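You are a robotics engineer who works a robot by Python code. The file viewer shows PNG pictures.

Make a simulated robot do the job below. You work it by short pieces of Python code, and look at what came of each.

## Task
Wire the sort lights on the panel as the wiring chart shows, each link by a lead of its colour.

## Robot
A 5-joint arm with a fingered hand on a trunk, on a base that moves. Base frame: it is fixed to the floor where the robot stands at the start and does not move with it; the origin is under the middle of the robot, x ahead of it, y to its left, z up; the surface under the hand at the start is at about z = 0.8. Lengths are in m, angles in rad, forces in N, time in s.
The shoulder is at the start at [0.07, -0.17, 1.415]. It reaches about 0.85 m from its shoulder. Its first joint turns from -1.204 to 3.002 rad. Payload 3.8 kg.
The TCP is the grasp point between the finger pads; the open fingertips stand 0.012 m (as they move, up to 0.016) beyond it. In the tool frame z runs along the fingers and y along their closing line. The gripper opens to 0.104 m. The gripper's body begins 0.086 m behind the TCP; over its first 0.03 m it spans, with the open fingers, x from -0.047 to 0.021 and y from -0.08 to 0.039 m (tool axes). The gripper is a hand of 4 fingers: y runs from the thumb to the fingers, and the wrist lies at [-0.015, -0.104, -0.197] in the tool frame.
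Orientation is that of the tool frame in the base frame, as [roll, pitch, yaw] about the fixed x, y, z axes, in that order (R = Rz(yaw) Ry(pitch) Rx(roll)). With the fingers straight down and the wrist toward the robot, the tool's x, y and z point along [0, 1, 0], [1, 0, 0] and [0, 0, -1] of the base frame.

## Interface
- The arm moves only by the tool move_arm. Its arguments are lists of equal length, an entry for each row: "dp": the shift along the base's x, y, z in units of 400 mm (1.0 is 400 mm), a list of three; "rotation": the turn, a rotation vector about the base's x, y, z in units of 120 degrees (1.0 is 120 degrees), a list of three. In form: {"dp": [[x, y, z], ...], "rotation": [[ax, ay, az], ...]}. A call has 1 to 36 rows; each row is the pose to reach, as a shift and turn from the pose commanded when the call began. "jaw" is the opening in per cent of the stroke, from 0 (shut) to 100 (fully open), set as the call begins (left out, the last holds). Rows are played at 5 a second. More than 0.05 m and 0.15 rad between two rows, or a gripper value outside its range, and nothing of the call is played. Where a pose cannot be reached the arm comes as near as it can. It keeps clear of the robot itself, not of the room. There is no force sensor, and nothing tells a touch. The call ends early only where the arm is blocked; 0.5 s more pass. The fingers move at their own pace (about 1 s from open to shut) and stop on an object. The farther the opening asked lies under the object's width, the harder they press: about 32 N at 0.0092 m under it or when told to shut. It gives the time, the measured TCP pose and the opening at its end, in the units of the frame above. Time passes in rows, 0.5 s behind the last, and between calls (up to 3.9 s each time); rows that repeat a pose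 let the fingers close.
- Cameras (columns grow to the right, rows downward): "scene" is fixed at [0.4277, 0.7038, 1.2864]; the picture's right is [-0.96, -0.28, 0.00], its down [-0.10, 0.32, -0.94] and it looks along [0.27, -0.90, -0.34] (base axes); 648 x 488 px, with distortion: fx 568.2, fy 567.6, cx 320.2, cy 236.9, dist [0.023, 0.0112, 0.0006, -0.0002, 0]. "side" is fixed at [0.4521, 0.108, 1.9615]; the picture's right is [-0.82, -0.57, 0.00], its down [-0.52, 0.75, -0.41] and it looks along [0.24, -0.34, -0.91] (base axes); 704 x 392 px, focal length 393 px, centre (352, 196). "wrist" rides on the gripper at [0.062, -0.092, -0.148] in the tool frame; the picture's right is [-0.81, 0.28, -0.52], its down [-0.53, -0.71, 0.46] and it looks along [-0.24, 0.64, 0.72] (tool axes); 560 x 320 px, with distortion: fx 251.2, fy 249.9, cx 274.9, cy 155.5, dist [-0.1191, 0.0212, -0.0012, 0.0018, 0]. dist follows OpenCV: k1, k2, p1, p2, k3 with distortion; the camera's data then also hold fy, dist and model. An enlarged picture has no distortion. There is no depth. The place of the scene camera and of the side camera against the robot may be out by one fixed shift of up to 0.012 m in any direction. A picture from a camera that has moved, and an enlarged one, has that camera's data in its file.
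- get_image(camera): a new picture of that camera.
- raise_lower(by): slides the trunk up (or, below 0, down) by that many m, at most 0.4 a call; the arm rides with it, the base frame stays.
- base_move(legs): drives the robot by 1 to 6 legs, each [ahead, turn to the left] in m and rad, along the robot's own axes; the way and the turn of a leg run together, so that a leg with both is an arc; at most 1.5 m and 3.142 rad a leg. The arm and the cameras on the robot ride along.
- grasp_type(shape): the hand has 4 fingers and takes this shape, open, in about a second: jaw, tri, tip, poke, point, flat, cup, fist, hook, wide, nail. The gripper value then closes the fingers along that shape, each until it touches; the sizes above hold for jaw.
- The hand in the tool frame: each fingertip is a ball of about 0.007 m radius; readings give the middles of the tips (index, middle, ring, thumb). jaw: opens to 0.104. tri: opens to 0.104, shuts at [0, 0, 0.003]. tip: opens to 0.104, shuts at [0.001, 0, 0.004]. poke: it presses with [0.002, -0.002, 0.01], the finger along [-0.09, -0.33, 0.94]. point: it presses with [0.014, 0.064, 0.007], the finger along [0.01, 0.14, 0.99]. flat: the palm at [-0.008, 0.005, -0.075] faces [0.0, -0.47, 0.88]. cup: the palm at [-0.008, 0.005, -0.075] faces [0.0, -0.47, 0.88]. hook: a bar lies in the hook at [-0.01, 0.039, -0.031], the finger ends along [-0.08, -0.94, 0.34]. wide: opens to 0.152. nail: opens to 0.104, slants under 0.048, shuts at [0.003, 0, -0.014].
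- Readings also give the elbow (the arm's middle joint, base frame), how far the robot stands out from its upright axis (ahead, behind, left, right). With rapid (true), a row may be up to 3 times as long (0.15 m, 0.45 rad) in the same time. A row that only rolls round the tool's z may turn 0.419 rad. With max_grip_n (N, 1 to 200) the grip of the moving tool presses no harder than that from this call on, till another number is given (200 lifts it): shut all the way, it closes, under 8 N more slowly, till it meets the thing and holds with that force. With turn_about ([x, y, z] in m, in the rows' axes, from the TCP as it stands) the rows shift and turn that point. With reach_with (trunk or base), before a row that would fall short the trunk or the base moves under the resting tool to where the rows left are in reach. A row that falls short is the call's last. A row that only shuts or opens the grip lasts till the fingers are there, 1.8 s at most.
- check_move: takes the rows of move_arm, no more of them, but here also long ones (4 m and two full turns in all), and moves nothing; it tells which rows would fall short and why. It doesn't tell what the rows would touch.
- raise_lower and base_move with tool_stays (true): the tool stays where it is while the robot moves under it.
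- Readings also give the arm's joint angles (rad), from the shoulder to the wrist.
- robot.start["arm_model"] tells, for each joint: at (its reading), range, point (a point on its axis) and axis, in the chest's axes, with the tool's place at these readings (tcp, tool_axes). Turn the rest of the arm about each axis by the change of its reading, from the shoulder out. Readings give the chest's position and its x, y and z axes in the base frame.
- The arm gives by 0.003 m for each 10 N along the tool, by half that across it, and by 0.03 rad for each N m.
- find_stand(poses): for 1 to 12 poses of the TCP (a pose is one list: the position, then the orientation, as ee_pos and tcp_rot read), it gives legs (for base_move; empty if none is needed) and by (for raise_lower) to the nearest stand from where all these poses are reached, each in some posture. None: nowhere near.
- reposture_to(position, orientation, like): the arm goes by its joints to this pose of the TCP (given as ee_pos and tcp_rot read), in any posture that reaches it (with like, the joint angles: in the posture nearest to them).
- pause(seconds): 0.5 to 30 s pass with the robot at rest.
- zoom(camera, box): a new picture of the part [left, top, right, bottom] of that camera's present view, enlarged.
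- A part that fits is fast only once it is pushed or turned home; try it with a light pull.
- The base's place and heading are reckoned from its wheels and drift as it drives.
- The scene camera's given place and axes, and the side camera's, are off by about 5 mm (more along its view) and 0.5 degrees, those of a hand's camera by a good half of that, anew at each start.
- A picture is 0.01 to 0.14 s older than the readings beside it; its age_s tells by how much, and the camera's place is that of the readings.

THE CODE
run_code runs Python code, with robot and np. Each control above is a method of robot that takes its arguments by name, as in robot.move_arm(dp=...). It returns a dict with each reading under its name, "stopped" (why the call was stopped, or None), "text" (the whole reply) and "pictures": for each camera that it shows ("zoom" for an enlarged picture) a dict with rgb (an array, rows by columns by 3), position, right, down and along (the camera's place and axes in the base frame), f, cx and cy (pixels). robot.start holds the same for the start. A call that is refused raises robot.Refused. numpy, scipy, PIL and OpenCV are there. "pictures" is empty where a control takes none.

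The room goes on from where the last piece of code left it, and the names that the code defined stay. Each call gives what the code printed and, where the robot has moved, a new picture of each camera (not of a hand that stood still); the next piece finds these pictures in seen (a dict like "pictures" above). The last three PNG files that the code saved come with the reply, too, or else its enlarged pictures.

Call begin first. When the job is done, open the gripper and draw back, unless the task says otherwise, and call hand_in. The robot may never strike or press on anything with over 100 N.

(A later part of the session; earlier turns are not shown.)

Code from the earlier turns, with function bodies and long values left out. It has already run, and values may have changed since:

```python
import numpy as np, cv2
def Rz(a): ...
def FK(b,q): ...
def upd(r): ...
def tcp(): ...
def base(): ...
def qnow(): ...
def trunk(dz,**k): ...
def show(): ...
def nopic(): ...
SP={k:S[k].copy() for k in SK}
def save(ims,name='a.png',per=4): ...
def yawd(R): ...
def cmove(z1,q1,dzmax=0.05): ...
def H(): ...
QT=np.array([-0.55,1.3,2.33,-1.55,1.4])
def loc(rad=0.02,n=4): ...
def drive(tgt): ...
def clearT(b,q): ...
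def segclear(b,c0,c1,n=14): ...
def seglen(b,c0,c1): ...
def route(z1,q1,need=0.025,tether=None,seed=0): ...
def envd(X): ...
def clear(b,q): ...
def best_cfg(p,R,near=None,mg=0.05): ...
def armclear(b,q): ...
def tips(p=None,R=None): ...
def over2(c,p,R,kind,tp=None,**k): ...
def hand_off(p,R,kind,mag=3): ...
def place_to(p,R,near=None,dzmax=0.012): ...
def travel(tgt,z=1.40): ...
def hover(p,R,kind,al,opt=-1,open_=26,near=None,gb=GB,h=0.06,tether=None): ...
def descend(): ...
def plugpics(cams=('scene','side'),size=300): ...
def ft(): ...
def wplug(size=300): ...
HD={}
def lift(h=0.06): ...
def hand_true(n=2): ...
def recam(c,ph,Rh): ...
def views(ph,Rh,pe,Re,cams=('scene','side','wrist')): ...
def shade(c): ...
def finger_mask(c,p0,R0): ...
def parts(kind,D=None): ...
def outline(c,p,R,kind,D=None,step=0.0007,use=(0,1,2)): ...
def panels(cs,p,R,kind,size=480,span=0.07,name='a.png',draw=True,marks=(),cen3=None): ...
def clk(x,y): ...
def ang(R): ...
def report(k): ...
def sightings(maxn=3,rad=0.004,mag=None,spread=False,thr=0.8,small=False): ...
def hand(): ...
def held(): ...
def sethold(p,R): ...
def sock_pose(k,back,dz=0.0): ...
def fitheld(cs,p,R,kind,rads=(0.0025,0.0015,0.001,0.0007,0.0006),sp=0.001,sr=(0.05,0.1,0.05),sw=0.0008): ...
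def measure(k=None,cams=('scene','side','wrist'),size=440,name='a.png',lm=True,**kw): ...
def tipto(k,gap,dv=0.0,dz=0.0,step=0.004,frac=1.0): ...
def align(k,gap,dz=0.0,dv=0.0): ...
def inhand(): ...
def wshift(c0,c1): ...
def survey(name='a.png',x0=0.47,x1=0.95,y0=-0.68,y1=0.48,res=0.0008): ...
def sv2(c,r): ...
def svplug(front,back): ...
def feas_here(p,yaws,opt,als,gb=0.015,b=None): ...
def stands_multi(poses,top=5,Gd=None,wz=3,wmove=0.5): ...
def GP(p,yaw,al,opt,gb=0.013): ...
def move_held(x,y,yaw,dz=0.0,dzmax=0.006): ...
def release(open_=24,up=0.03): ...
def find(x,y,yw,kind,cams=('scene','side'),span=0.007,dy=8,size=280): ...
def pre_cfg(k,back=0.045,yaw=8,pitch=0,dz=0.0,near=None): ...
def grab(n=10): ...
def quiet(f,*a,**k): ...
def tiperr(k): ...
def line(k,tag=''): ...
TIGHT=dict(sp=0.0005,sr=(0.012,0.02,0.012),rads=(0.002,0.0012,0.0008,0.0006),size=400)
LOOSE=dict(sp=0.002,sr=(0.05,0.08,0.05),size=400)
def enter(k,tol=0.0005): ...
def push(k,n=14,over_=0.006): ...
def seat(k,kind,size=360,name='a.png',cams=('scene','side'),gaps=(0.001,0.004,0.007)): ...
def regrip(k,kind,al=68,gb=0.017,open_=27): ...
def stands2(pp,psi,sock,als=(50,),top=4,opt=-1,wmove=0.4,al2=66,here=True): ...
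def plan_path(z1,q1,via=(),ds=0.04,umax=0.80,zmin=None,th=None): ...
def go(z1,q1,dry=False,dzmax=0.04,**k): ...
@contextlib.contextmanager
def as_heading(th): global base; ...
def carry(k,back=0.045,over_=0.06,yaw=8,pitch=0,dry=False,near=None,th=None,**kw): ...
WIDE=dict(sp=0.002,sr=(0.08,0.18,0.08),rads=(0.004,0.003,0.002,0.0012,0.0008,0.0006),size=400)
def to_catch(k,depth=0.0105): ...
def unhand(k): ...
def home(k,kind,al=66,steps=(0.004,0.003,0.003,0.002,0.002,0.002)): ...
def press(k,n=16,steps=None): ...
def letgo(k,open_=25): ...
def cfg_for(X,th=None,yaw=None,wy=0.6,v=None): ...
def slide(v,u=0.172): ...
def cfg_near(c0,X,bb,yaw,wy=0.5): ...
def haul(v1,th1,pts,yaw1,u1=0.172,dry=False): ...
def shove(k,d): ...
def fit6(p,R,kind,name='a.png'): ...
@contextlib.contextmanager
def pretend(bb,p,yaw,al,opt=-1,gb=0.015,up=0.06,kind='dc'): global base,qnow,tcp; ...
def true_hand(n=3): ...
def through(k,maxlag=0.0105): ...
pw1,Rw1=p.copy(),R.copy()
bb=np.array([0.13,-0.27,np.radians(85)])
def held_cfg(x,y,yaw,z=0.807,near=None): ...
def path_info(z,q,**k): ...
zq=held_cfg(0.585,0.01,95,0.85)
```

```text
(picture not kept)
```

```python
for yw in(85,75,65):
    try: print(yw,held_cfg(0.585,0.035,yw,0.82))
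    except Exception as e: print(yw,e)
zq=held_cfg(0.585,0.035,78,0.82);cmove(*zq,0.02);print(held()[0],ang(held()[1]))
trunk(0.8078-held()[0][2]);print(held()[0],ang(held()[1]));release(24,0.10);show();nopic()
```

```text
85 (1.3747461751717263, array([-0.2587,  0.5667,  1.736 , -1.4493,  1.8142]))
75 (1.3624453902980058, array([-0.2134,  0.5529,  1.7512, -1.593 ,  1.9369]))
65 (1.3567877354437683, array([-0.1608,  0.5314,  1.7332, -1.7086,  2.0572]))
[0.5832 0.0354 0.8199] yaw 78.3 nose-up -0.3 roll 0.0
[0.5839 0.0346 0.8077] yaw 78.1 nose-up -0.1 roll 0.2
tcp [0.5817 0.0257 0.9142] base [ 0.128  -0.2717  1.4533] hd 84.9 q [-0.229  0.557  1.749 -1.552  1.902] w 0.0266
at 1574 s; pictures: scene, wrist, side, n.png
```

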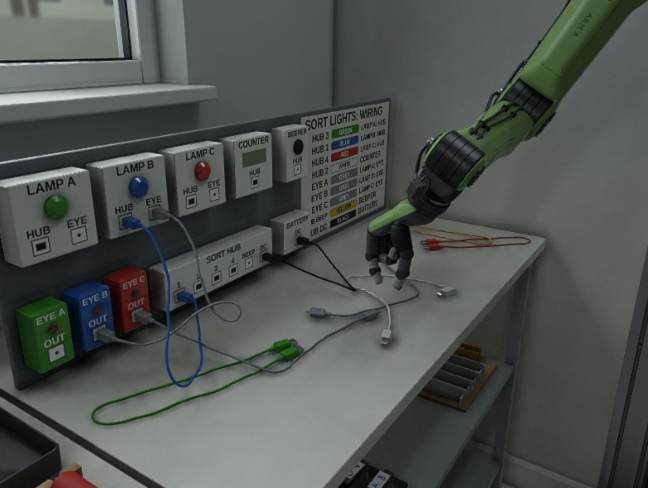

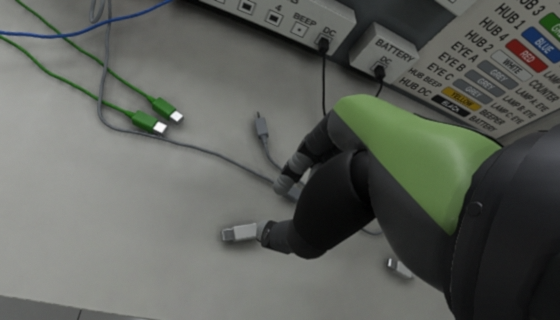

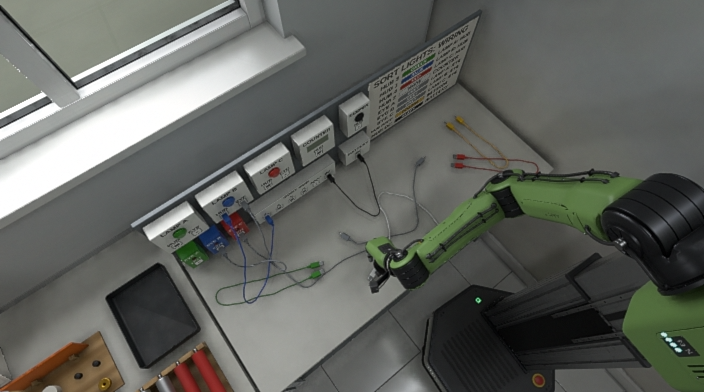

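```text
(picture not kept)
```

```python
go(1.40,QT);survey('sv.png',0.47,0.93,-0.4,0.25,0.0006);nopic()
```

```text
at 1584 s; pictures: scene, wrist, side, sv.png, n.png
```

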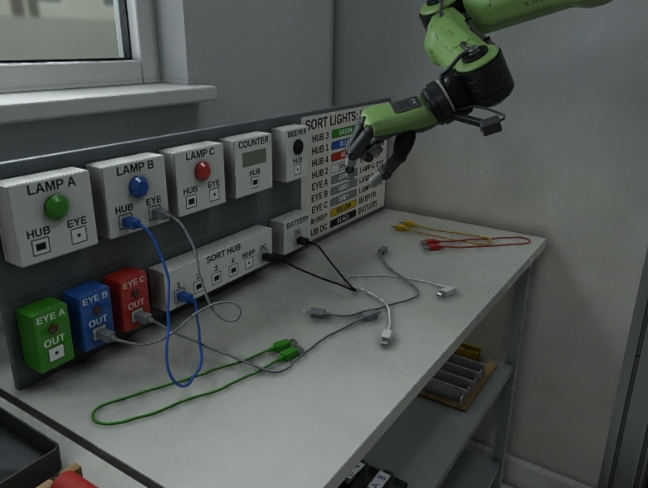

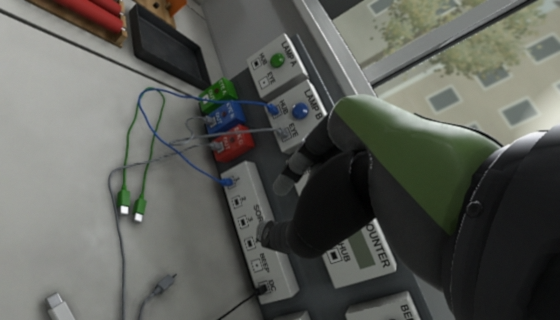

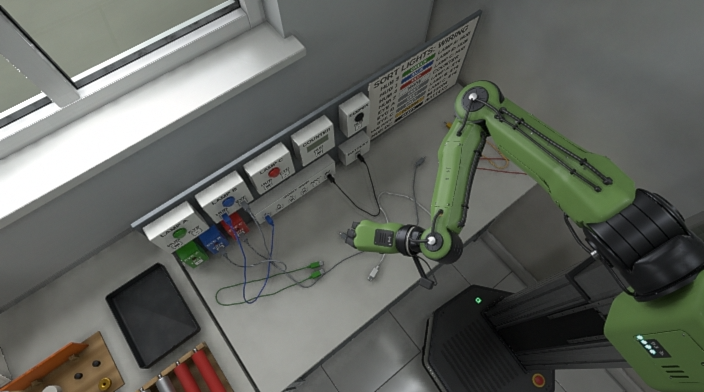

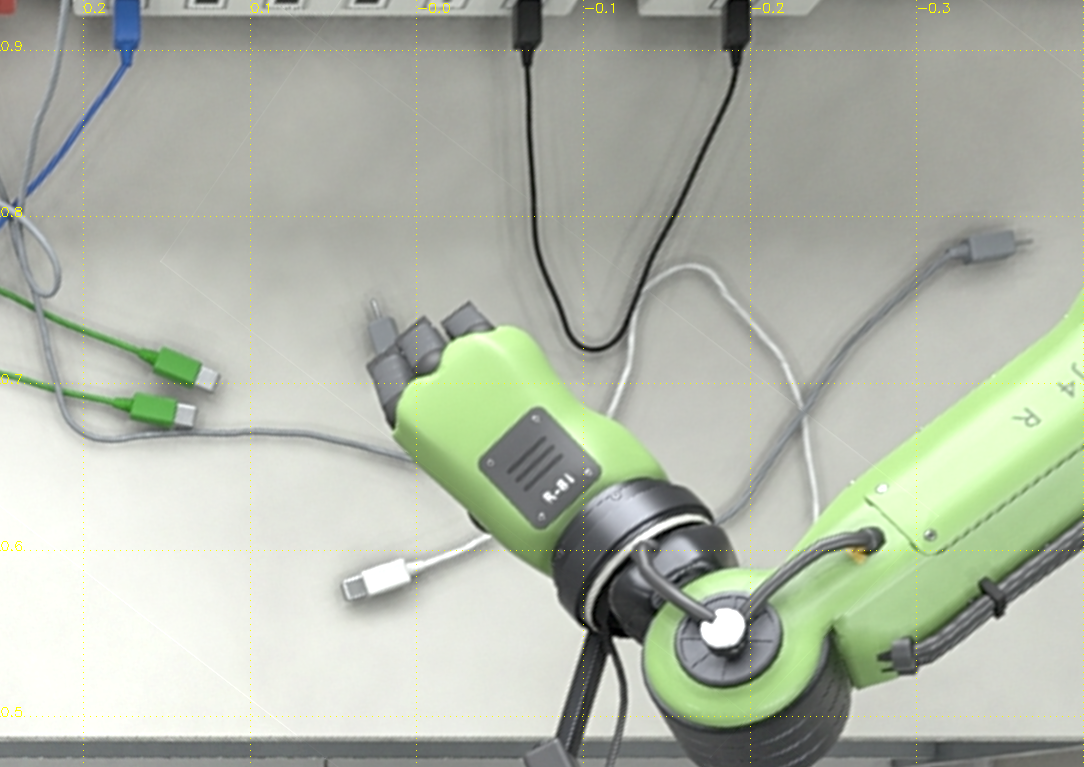

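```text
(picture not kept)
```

```python
x,y,yw=svplug((365,584),(408,572));p,R,i1=find(x,y,yw,'usb');pw1,Rw1=p.copy(),R.copy();save(i1,'b.png',4)
p6,R6=fit6(pw1,Rw1,'usb')
o=stands2(pw1,np.radians(yawd(Rw1)),'H2',als=(50,54),top=6);nopic()
```

```text
plug [0.5786 0.0321 0.807 ] 108.5 [0.43, 0.8]
fit6 [0.5782 0.0318 0.8067] yaw 108.8 nose-up -1.8 roll 2.5 ['90/121(pin 29)', '145/172(pin 33)']
1.34 al 54 at 0.130 -0.21 pick 65 z 1.10 q [-0.83  1.88  1.67  1.08 -0.34] | plug 65 z 1.06 q [-0.86  2.32  1.52 -0.38  1.44] drift 1.0 | z2 1.01
1.37 al 54 at 0.175 -0.24 pick 70 z 1.13 q [-0.87  1.8   1.77  0.91 -0.36] | plug 70 z 1.11 q [-0.93  2.28  1.62 -0.57  1.47] drift 0.8 | z2 1.06
1.38 al 54 at 0.130 -0.24 pick 70 z 1.12 q [-0.84  1.81  1.62  1.07 -0.34] | plug 70 z 1.09 q [-0.91  2.25  1.46 -0.4   1.44] drift 1.0 | z2 1.03
1.41 al 50 at 0.130 -0.21 pick 65 z 1.11 q [-0.85  1.92  1.67  1.05 -0.3 ] | plug 65 z 1.07 q [-0.87  2.32  1.47 -0.29  1.48] drift 1.1 | z2 1.01
1.44 al 50 at 0.175 -0.24 pick 70 z 1.14 q [-0.89  1.85  1.78  0.88 -0.31] | plug 70 z 1.12 q [-0.93  2.27  1.59 -0.48  1.51] drift 0.9 | z2 1.06
1.46 al 54 at 0.175 -0.21 pick 65 z 1.12 q [-0.86  1.87  1.82  0.92 -0.37] | plug 70 z 1.11 q [-0.84  2.15  1.7  -0.6   1.32] drift 0.7 | z2 1.04
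1.90 al 54 at 0.128 -0.27 (here) pick 75 z 1.13 q [-0.85  1.76  1.56  1.07 -0.32] | plug 75 z 1.10 q [-0.97  2.2   1.38 -0.39  1.46] drift 1.1 | z2 1.05
2.01 al 50 at 0.128 -0.27 (here) pick 75 z 1.13 q [-0.87  1.8   1.56  1.05 -0.28] | plug 75 z 1.11 q [-0.97  2.2   1.33 -0.29  1.51] drift 1.3 | z2 1.05
at 1584 s; pictures: b.png, a.png, n.png
```

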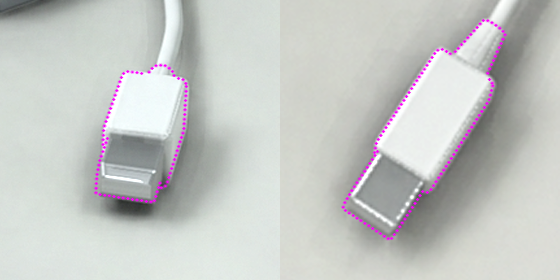

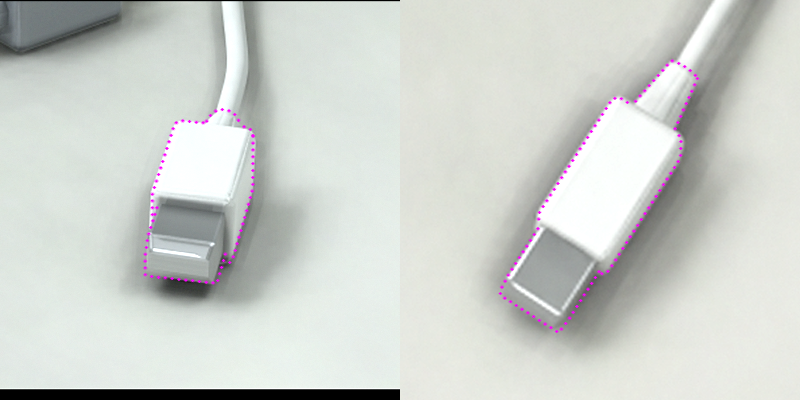

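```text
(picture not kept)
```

```python
travel((0.168,-0.222,68.5))
save(hover(pw1,Rw1,'usb',52),'a.png',3);show();p_,R_=tcp();print('cam',p_+R_@[0.062,-0.092,-0.148]);nopic()
```

```text
legs [[-0.08, 0.0], [0.0, -0.256], [0.138, 0.0], [0.0, -0.03]]
loc (17, 17, 0.04) shift [ 0.9 -3.  -0.8] [-0.29 -0.02 -0.34]
loc (13, 13, 0.04) shift [-0.1 -0.2 -0.9] [-0.27 -0.05  0.03]
tcp [ 0.7329 -0.0553  1.0782] base [ 0.1682 -0.2237  1.399 ] hd 68.6 q [-0.543  1.29   2.325 -1.55   1.391] w 0.0266
pick cfg 1.139 [-0.8954  1.8326  1.7619  0.9194 -0.3649] [0.021 0.16  0.123 0.088]
off [-0.3134  0.7289  0.1962] [0.65] (array([-0.3,  1.5,  1.1]), array([0.22, 0.32, 0.34]))
tcp [0.5838 0.0172 0.8348] base [ 0.1687 -0.2218  1.1596] hd 68.6 q [-0.892  1.833  1.758  0.932 -0.367] w 0.028
cam [ 0.721  -0.0999  0.8758]
at 1615 s; pictures: scene, wrist, side, a.png, n.png
```

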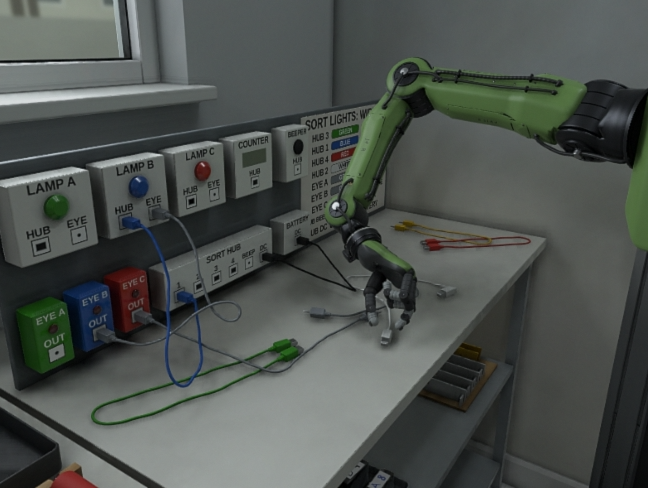

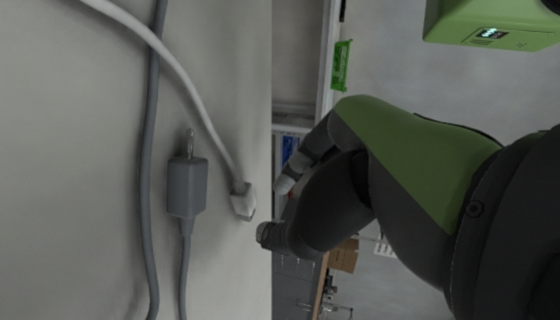

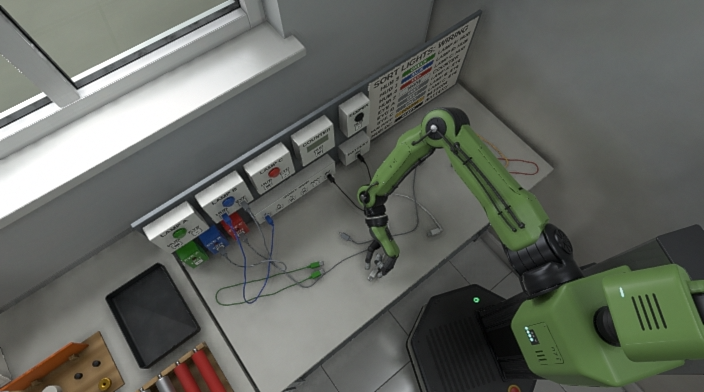

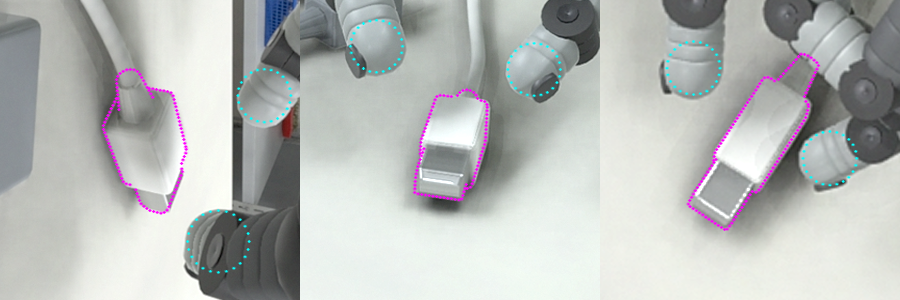

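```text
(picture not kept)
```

```python
descend();grab(10);lift(0.08);show();k='H2'
z,q=pre_cfg(k,0.045,6,4);print(z,q);path_info(z+0.06,q,via=[(0.66,0.06,0.915),(0.76,0.11,0.92)]);nopic()
```

```text
down (array([-0.9, -0.1, -0.6]), array([0.01, 0.77, 0.4 ]))
w 10.5 index [ 0.6 10.8  4.6] thumb [  0.7 -14.6   3.6]
tcp [0.5857 0.0134 0.8898] base [ 0.1682 -0.2229  1.2175] hd 68.6 q [-0.901  1.829  1.749  0.944 -0.368] w 0.0104
1.0545461091373838 [-0.6788  2.1358  1.8543 -0.6508  1.1438]
clear 0.049
[0.615 0.032 0.9  ] yaw 98.0 nose-up -7.2 roll -1.4 [ 1.23 -0.86  1.84  1.75  0.8  -0.17]
[0.644 0.05  0.91 ] yaw 85.7 nose-up -12.4 roll -3.8 [ 1.24 -0.82  1.86  1.76  0.63  0.02]
[0.675 0.068 0.916] yaw 71.6 nose-up -15.0 roll -7.1 [ 1.25 -0.79  1.88  1.79  0.42  0.22]
[0.708 0.084 0.917] yaw 56.5 nose-up -14.5 roll -10.2 [ 1.24 -0.75  1.91  1.83  0.19  0.41]
[0.74  0.1   0.919] yaw 42.2 nose-up -11.0 roll -11.2 [ 1.22 -0.71  1.94  1.87 -0.05  0.59]
[0.774 0.113 0.92 ] yaw 29.1 nose-up -6.1 roll -9.5 [ 1.19 -0.67  1.99  1.89 -0.27  0.77]
[0.81  0.121 0.92 ] yaw 16.8 nose-up -1.1 roll -5.4 [ 1.15 -0.66  2.05  1.89 -0.47  0.95]
[0.845 0.129 0.92 ] yaw 6.0 nose-up 4.0 roll -0.0 [ 1.11 -0.68  2.14  1.85 -0.65  1.14]
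at 1621 s; pictures: scene, wrist, side, n.png
```

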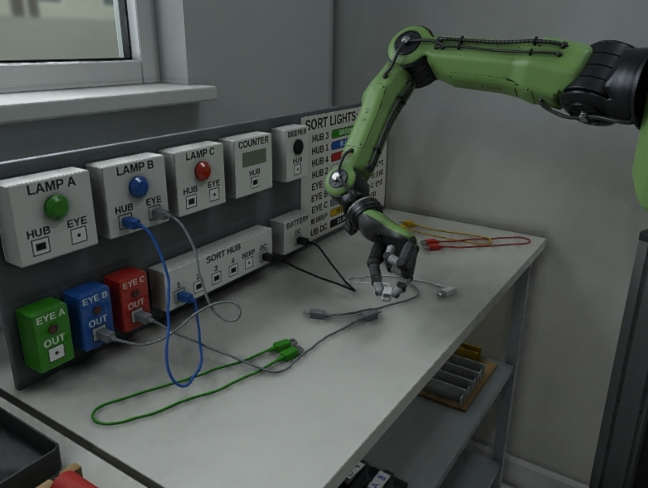

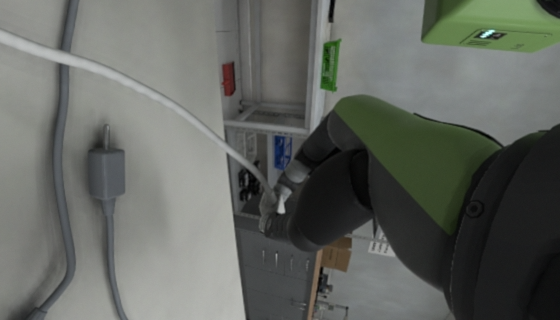

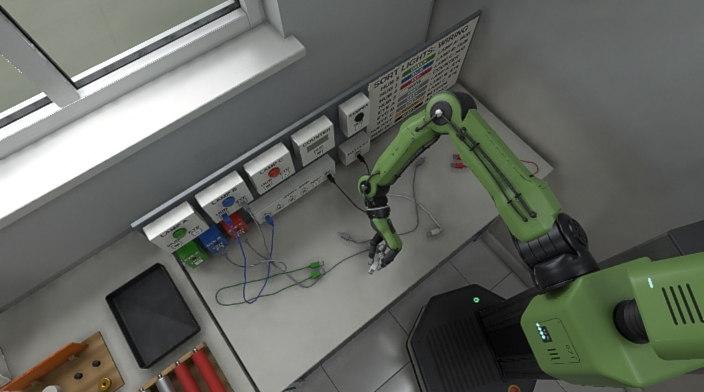

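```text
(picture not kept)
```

```python
carry(k,back=0.045,over_=0.06,yaw=6,pitch=4,via=[(0.66,0.06,0.915),(0.76,0.11,0.92)]);show();print(armclear(base(),qnow()),ft());r=measure(k,**WIDE);nopic()
```

```text
pre 1.055 [-0.6788  2.1358  1.8543 -0.6508  1.1438]
tcp [0.8447 0.1311 0.8618] base [ 0.1684 -0.2232  1.0533] hd 68.6 q [-0.681  2.142  1.85  -0.646  1.14 ] w 0.0104
[0.06  0.174 0.153 0.123] w 10.4 index [ 1.3 11.2  4.8] thumb [  0.7 -14.6   3.6]
landmarks (3, 3, 0.03) off [ 0.2  1.  -1. ] [-0.09 -0.22 -0.01]
moved in hand [-1.5  0.4  0.8] [-1.9 -3.9  0.8] ['60/76(pin 42)', '35/67(pin 25)', '79/87(pin 0)'] wrist off [0.4 0.  0.2]
tip-socket (u,v,z) mm [-32.7   4.4   4. ] face [-45.7   2.7   2.1] yaw 7.5 nose-up 8.1 roll -2.9
at 1646 s; pictures: scene, wrist, side, a.png, n.png
```

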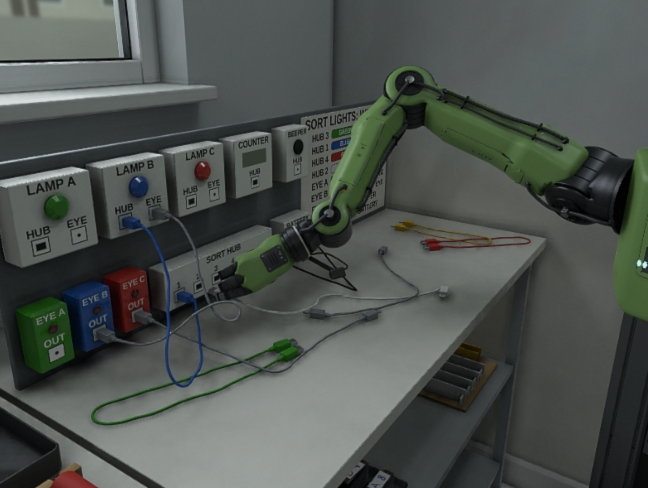

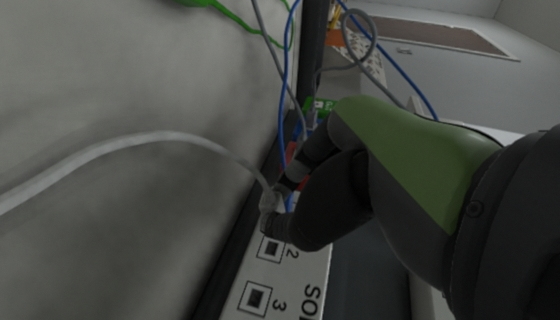

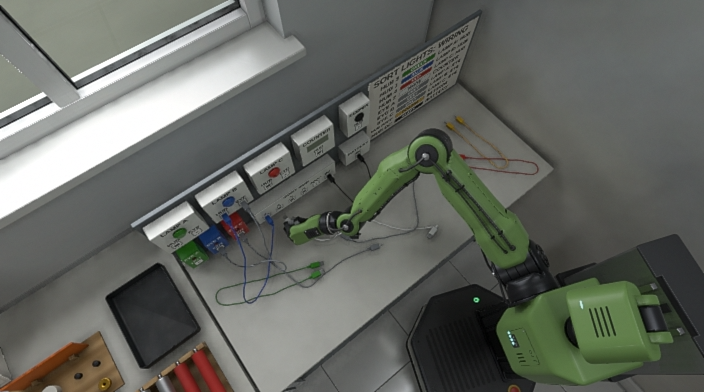

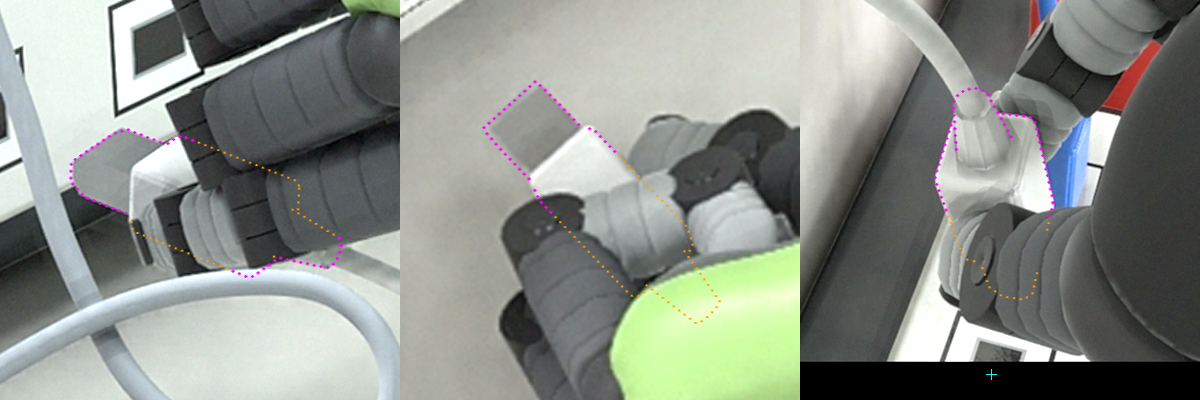

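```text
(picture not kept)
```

```python
r=measure(k,**TIGHT);align(k,0.007);r=measure(k,**TIGHT);tipto(k,0.004);r=measure(k,**TIGHT);print(armclear(base(),qnow()));nopic()
```

```text
landmarks (3, 3, 0.03) off [ 0.2  1.  -1. ] [-0.09 -0.22 -0.01]
moved in hand [-0.  -0.   0.1] [-0.3 -0.2 -0.1] ['61/79(pin 42)', '26/70(pin 19)', '79/89(pin 0)'] wrist off [0.4 0.  0.1]
tip-socket (u,v,z) mm [-32.8   4.4   4.1] face [-45.7   2.7   2.2] yaw 7.4 nose-up 8.3 roll -3.2
landmarks (6, 6, 0.02) off [1.2 0.9 0.7] [-0.16 -0.16 -0.03]
moved in hand [0.3 0.  0.1] [-0.5 -0.9 -1.6] ['68/85(pin 14)', '29/41(pin 29)', '80/89(pin 0)'] wrist off [ 0.2 -0.2 -0.2]
tip-socket (u,v,z) mm [-7.5 -1.6  1.3] face [-20.7  -1.2   1. ] yaw -1.7 nose-up 1.2 roll -0.1
landmarks (15, 15, 0.05) off [-1.   1.1 -0.8] [-0.21 -0.2  -0.05]
moved in hand [ 0.1 -0.1  0.2] [-0.4 -0.7 -0.4] ['46/88(pin 15)', '32/39(pin 32)', '74/88(pin 0)'] wrist off [0.1 0.  0.2]
tip-socket (u,v,z) mm [-3.6  0.6  0.9] face [-16.8   0.8   0.8] yaw -0.8 nose-up 0.5 roll -1.3
[0.026 0.187 0.124 0.107]
at 1654 s; pictures: scene, wrist, side, a.png, n.png
```

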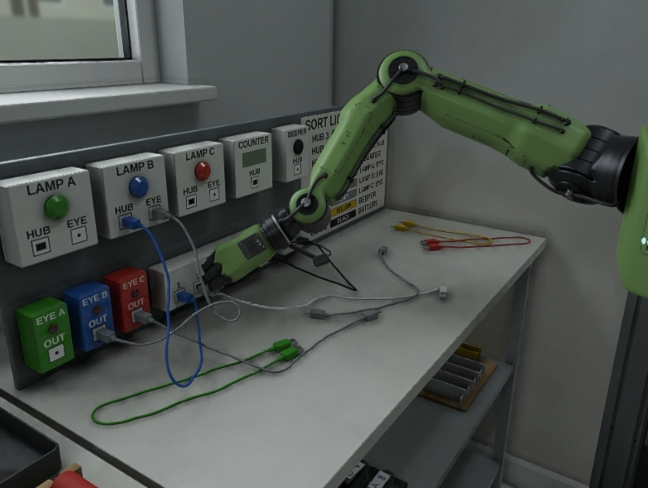

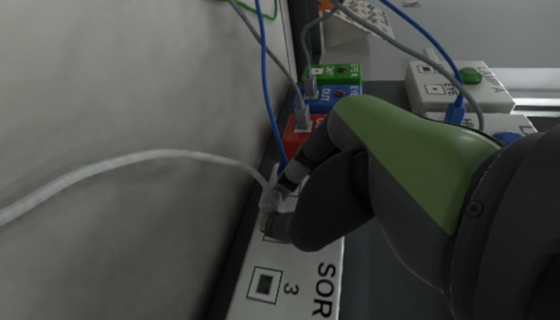

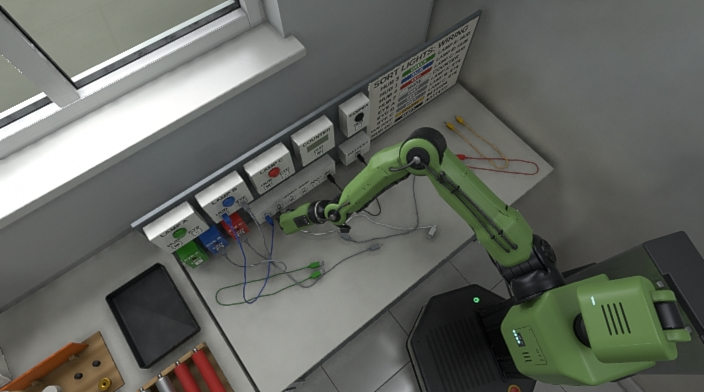

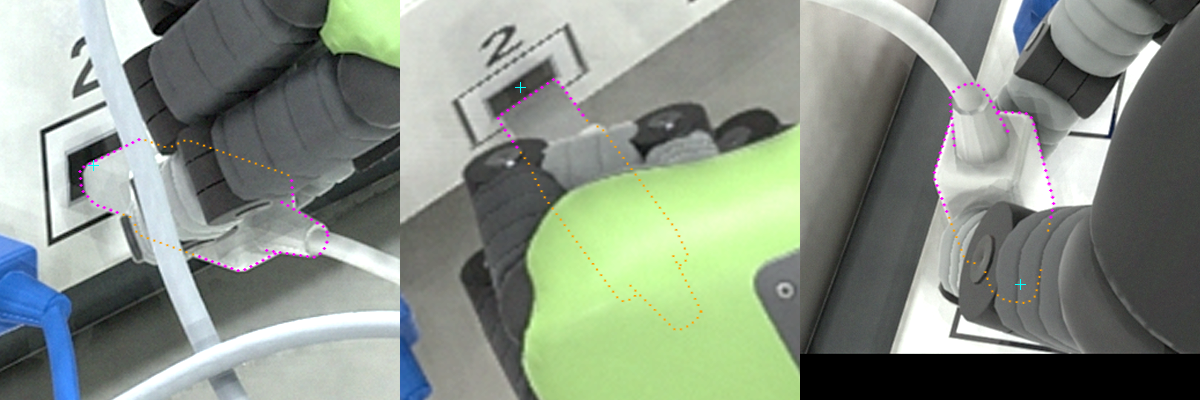

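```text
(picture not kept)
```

```python
def enter2(k,tol=0.0004,gaps=(0.003,0.0022,0.0016,0.0012)):
    for gap in gaps:
        tipto(k,gap);quiet(measure,k,**TIGHT);line(k,'near');e=tiperr(k)
        if abs(e[1])<tol and abs(e[2])<1.5*tol: break
    if abs(e[1])>2*tol or abs(e[2])>3*tol: print('not lined up');return False
    tipto(k,-0.005,step=0.002);HD['cmd']=0.005
    quiet(measure,k,axis=SP[k],**LOOSE);line(k,'entered');e=tiperr(k)
    return e[0]>0.0022 and np.hypot(e[1],e[2])<0.0016
ok=enter2(k);print(ok,ft())
if ok:
    shove(k,0.003);shove(k,0.003)
nopic()
```

```text
near tip [-2.8 -0.2 -0.1] face -16.0 yaw -0.7 nose-up -0.7 roll -1.4 | [ 0.1  0.  -0. ] [-0.3  0.  -0. ] ['48/88(pin 14)', '27/35(pin 27)', '73/88(pin 0)']  LM
entered tip [2.2 0.3 0.2] face -11.0 yaw 0.7 nose-up 2.9 roll -0.9 | [-1.2  0.2  0.1] [ 0.7 -3.6  2. ] ['56/64(pin 1)', '2/2(pin 2)', '84/94(pin 0)']  LM
False w 8.9 index [ 1.9 10.8  4.4] thumb [  1.1 -13.7   2.7]
at 1656 s; pictures: scene, wrist, side, a.png, n.png
```

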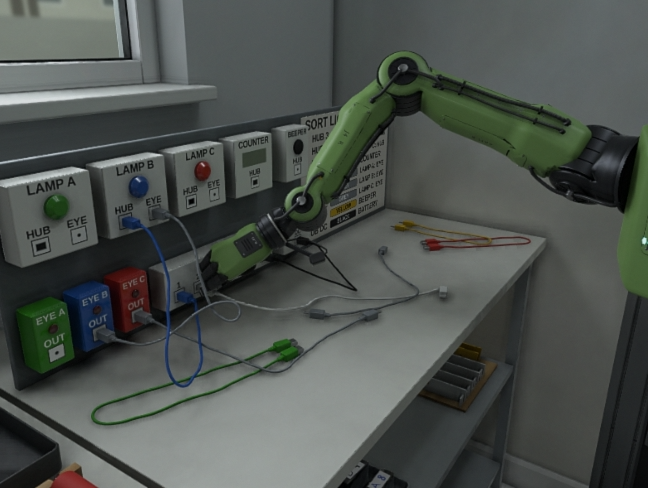

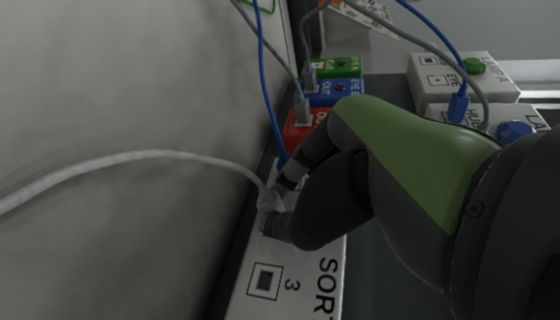

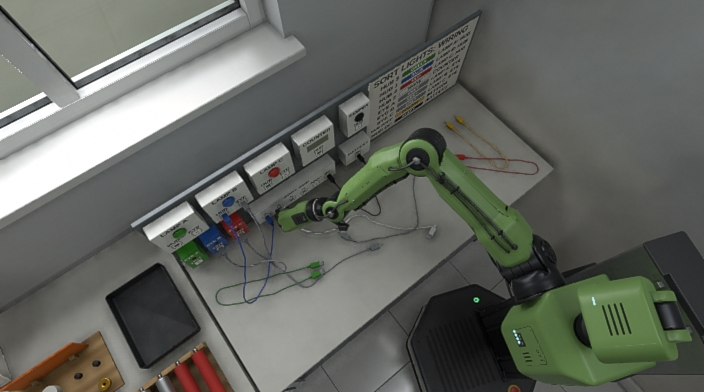

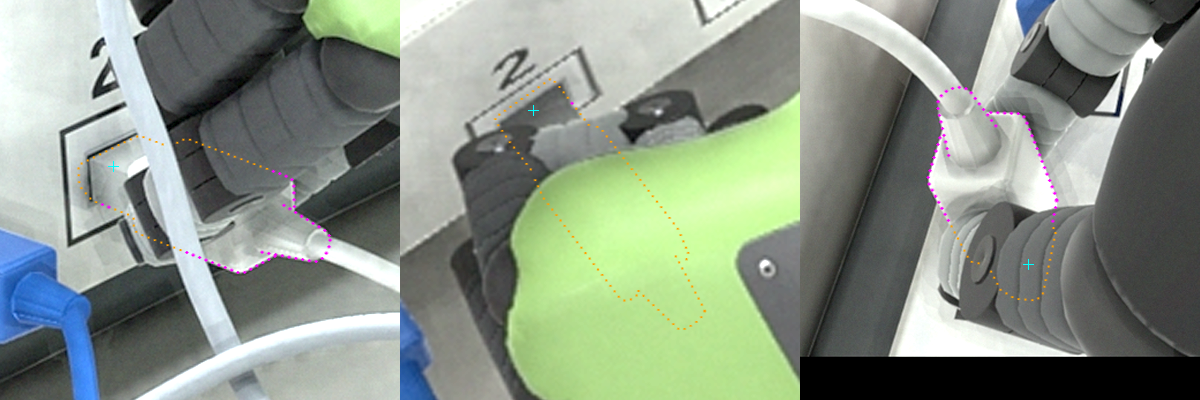

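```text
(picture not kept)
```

```python
for d in(0.0015,0.002,0.002): shove(k,d)
nopic()
```

```text
cmd 6.5 tip [2.9 0.2 0. ] face -10.3 yaw 0.0 nose-up 1.0 roll -0.6 | [-0.1 -0.2 -0.6] [ 0.2  1.9 -0.7] ['61/65(pin 5)', '1/1(pin 1)', '87/93(pin 0)']  LM
    w 8.9 index [ 1.9 10.8  4.4] thumb [  1.1 -13.7   2.7]
cmd 8.5 tip [ 5.7  0.3 -0. ] face -7.5 yaw 0.1 nose-up -0.1 roll -0.7 | [-0.1 -0.  -0.3] [-0.   1.   0.1] ['51/56(pin 1)', '0/0(pin 0)', '86/90(pin 0)']  LM
    w 8.9 index [ 1.9 10.8  4.4] thumb [  1.1 -13.7   2.7]
cmd 10.5 tip [6.  0.2 0.1] face -7.2 yaw 0.3 nose-up 0.5 roll -0.8 | [-0.2  0.1  0.2] [-0.  -0.6  0.2] ['54/60(pin 0)', '0/0(pin 0)', '83/91(pin 0)']  LM
    w 9.0 index [ 1.9 10.8  4.4] thumb [  1.1 -13.7   2.7]
at 1658 s; pictures: scene, wrist, side, a.png, n.png
```

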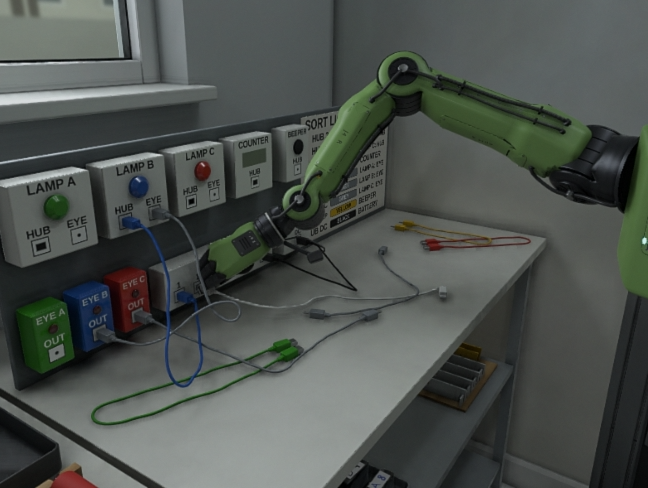

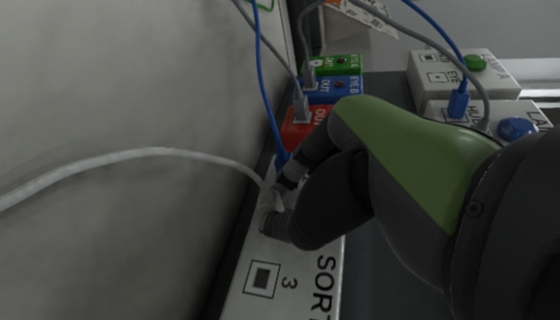

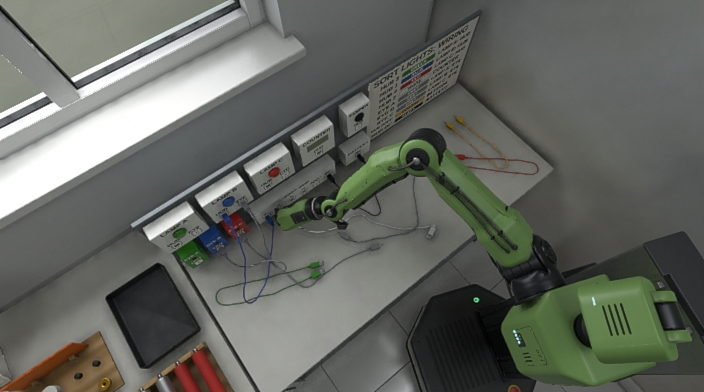

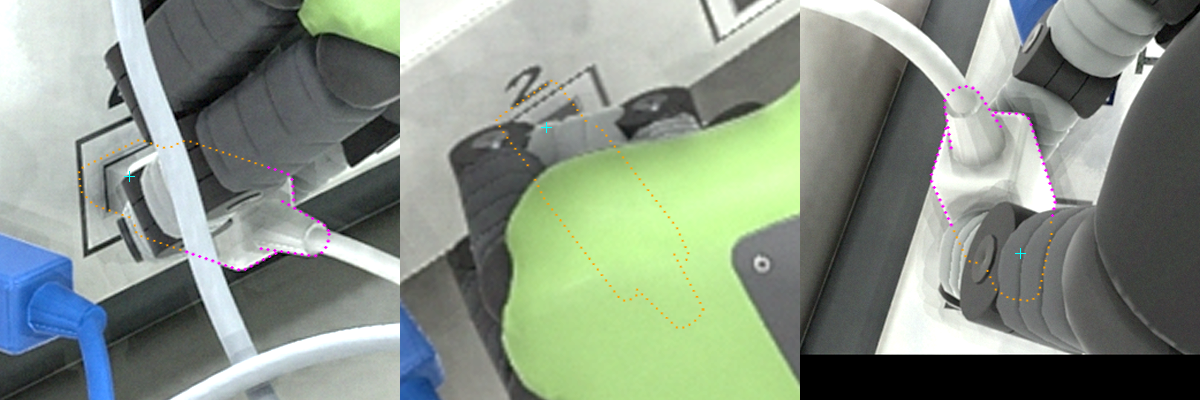

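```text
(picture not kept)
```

```python
ok=through(k,0.011);print(ok,armclear(base(),qnow()));nopic()
```

```text
cmd 12.0 tip [ 6.6  0.1 -0. ] face -6.6 yaw -1.3 nose-up -0.9 roll 2.0 | [-0.9 -0.1 -0.4] [ 2.9  1.3 -1.7] ['54/61(pin 0)', '0/0(pin 0)', '82/90(pin 0)']  LM
    w 10.0 index [ 1.7 11.   3.9] thumb [  2.9 -12.1   2.2]
cmd 13.5 tip [ 6.8  0.1 -0. ] face -6.4 yaw -0.4 nose-up -0.9 roll 2.7 | [-0.   0.3 -0. ] [ 0.8 -0.1  0.9] ['52/57(pin 0)', '0/0(pin 0)', '83/91(pin 0)']  LM
    w 10.0 index [ 1.7 11.   3.9] thumb [  2.9 -12.1   2.2]
cmd 15.0 tip [ 7.5 -0.   0.1] face -5.6 yaw -1.6 nose-up -0.2 roll 2.8 | [ 0.3 -0.3  0.7] [ 0.5 -0.6 -1.4] ['56/57(pin 0)', '0/0(pin 0)', '80/89(pin 0)']  LM
    w 9.3 index [ 0.9 11.1  3.8] thumb [  1.2 -13.1   2.4]
cmd 16.5 tip [7.8 0.  0. ] face -5.4 yaw -0.9 nose-up -0.4 roll 3.3 | [-0.2  0.5 -0.3] [0.6 0.  0.6] ['53/60(pin 0)', '0/0(pin 0)', '83/91(pin 0)']  LM
    w 9.3 index [ 0.9 11.1  3.8] thumb [  1.2 -13.1   2.4]
cmd 18.0 tip [ 8.3 -0.1 -0. ] face -4.9 yaw -0.9 nose-up -1.2 roll 1.9 | [-0.2 -0.2  0. ] [-1.4  0.8 -0. ] ['53/61(pin 0)', '0/0(pin 0)', '86/90(pin 0)']  LM
    w 9.5 index [ 0.9 11.1  3.8] thumb [  1.2 -13.1   2.4]
cmd 19.5 tip [10.9 -0.3 -0.3] face -2.3 yaw -1.9 nose-up 0.9 roll 0.4 | [-0.  -0.6  1. ] [-1.6 -1.9 -1. ] ['14/39(pin 0)', '0/0(pin 0)', '77/90(pin 0)']  
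    w 9.5 index [ 0.9 11.1  3.8] thumb [  0.8 -13.2   2.6]
cmd 21.0 tip [11.9 -0.4  0.1] face -1.3 yaw 0.5 nose-up -1.7 roll 0.1 | [-0.1  1.1 -0.8] [-0.2  2.4  2.4] ['57/66(pin 3)', '0/0(pin 0)', '80/86(pin 0)']  LM
    w 9.4 index [ 0.9 11.1  3.8] thumb [  0.5 -11.9   2. ]
True [0.006 0.187 0.109 0.086]
at 1663 s; pictures: scene, wrist, side, a.png, n.png
```

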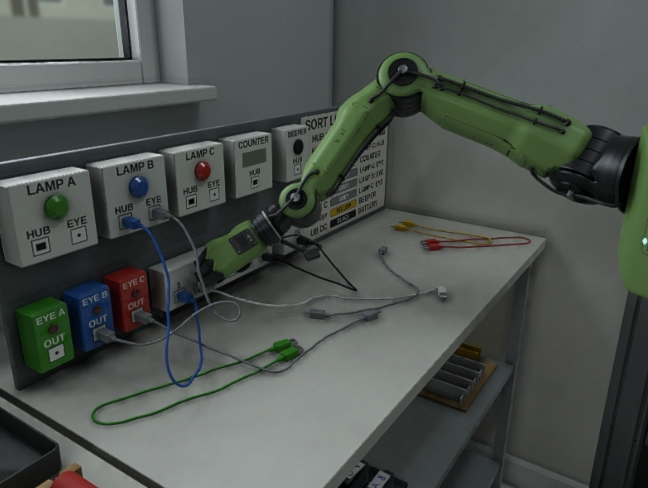

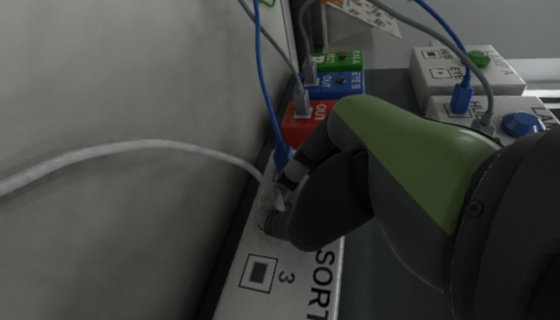

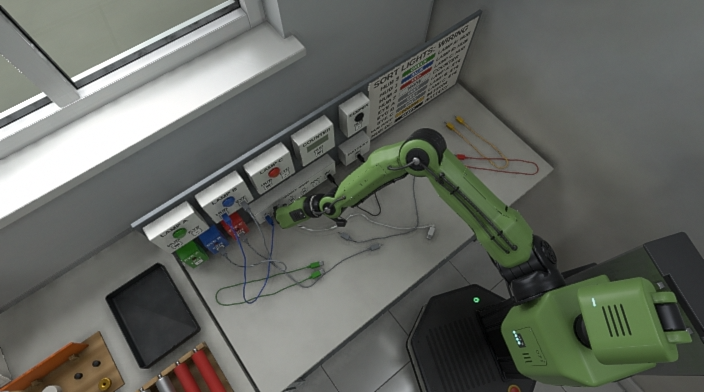

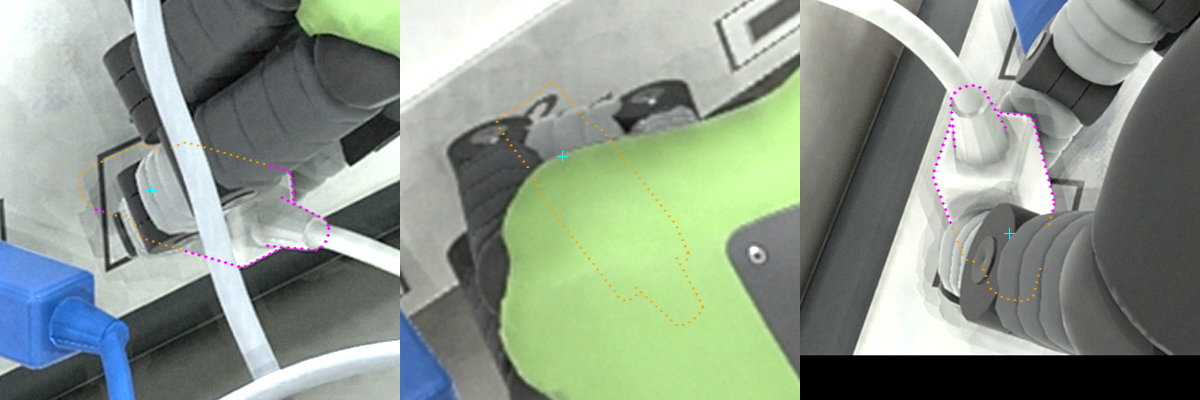

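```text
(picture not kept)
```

```python
def finish(k,kind):
    letgo(k,23);r=seat(k,kind,cams=('scene','side'));t=true_hand();print(t and t[:3]);HD['off']=t[0] if t is not None else HD['off']
    p=HD['seat'][0]
    if abs((p-SP[k])[0]+0.001)>0.003: print('seat doubtful');return False
    ok=home(k,kind);print(ok);letgo(k,23);r=seat(k,kind,cams=('scene','side'));show();return ok
finish(k,'usb');nopic()
```

```text
H2 face [-0.9 -0.3  0.7] yaw 0.8 nose-up -0.9 roll 4.3 ['64/97(pin 2)', '79/100(pin 5)']
(array([0.0003, 0.0003, 0.0002]), array([-0.0047, -0.0024, -0.0037]), (3, 3, 0.03))
regrip cfg 1.041 [-0.8     2.2445  1.7611 -0.8186  1.2191] [0.028 0.177 0.148 0.096] drift 0.7
landmarks (12, 12, 0.04) [1.5 1.4 0.9]
down (array([0.3, 0.3, 0.1]), array([ 0.13,  0.11, -0.08]))
w 10.4 index [ 1.4 11.6  3.8] thumb [  0.2 -12.2   2.3]
held tip [12.4  0.1 -0.1] face -0.8 yaw -0.5 nose-up -0.8 roll 0.0 | [-0.1  0.1  0.6] [ 0.   0.8 -0.5] ['27/27(pin 0)', '39/72(pin 0)']  
face/lag -1.6/5.8 -0.9/8.1 -1.0/11.2 -1.2/13.4
end tip [12.   0.2 -0. ] face -1.2 yaw 0.3 nose-up -0.2 roll -0.2 | [-0.4  0.1 -0.1] [-0.  -0.   0.1] ['24/26(pin 0)', '75/82(pin 0)']  LM
w 10.3 index [ 1.4 11.6  3.8] thumb [  0.1 -11.5   3. ]
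True
H2 face [-0.6  0.1  0.3] yaw 0.7 nose-up 0.6 roll 0.7 ['80/101(pin 2)', '79/122(pin 1)']
tcp [0.8518 0.1036 0.9083] base [ 0.1685 -0.2205  1.0666] hd 68.6 q [-0.59   2.049  1.97  -0.916  0.96 ] w 0.0228
at 1690 s; pictures: scene, wrist, side, a.png, n.png
```

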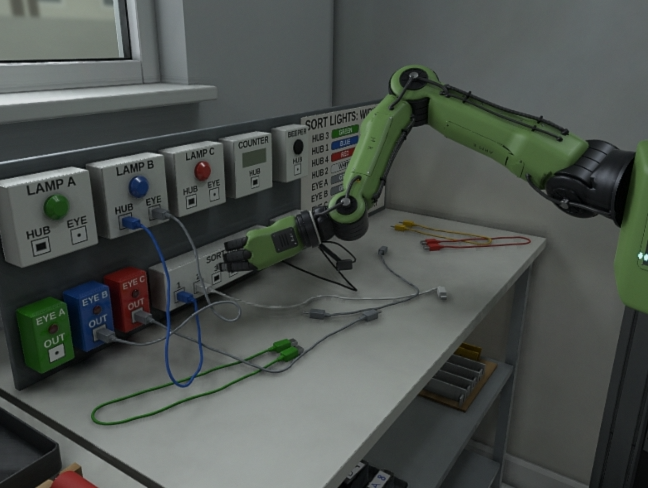

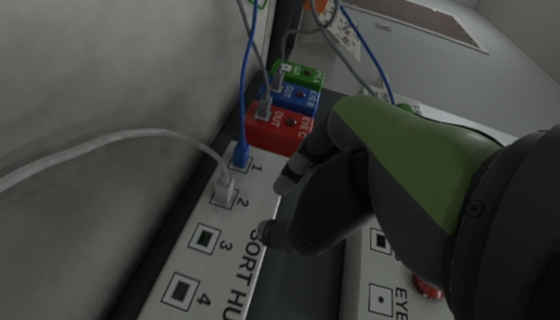

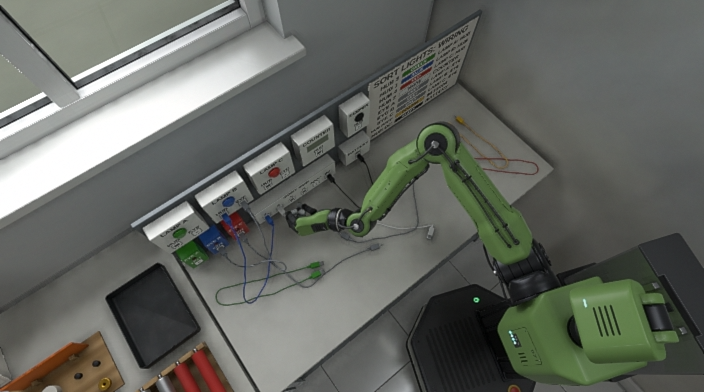

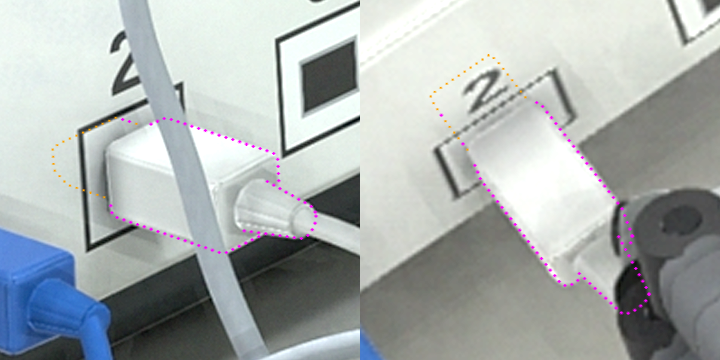

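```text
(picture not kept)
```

```python
go(1.47,QT);upd(robot.base_move(legs=[[0,float(np.radians(135)-base()[2])]]));show();survey('sv.png',0.47,0.95,-0.45,0.5,0.0008);nopic()
```

```text
tcp [0.2455 0.3626 1.1492] base [ 0.1681 -0.2217  1.4689] hd 134.5 q [-0.545  1.295  2.328 -1.552  1.396] w 0.0228
at 1719 s; pictures: scene, wrist, side, sv.png, n.png
```

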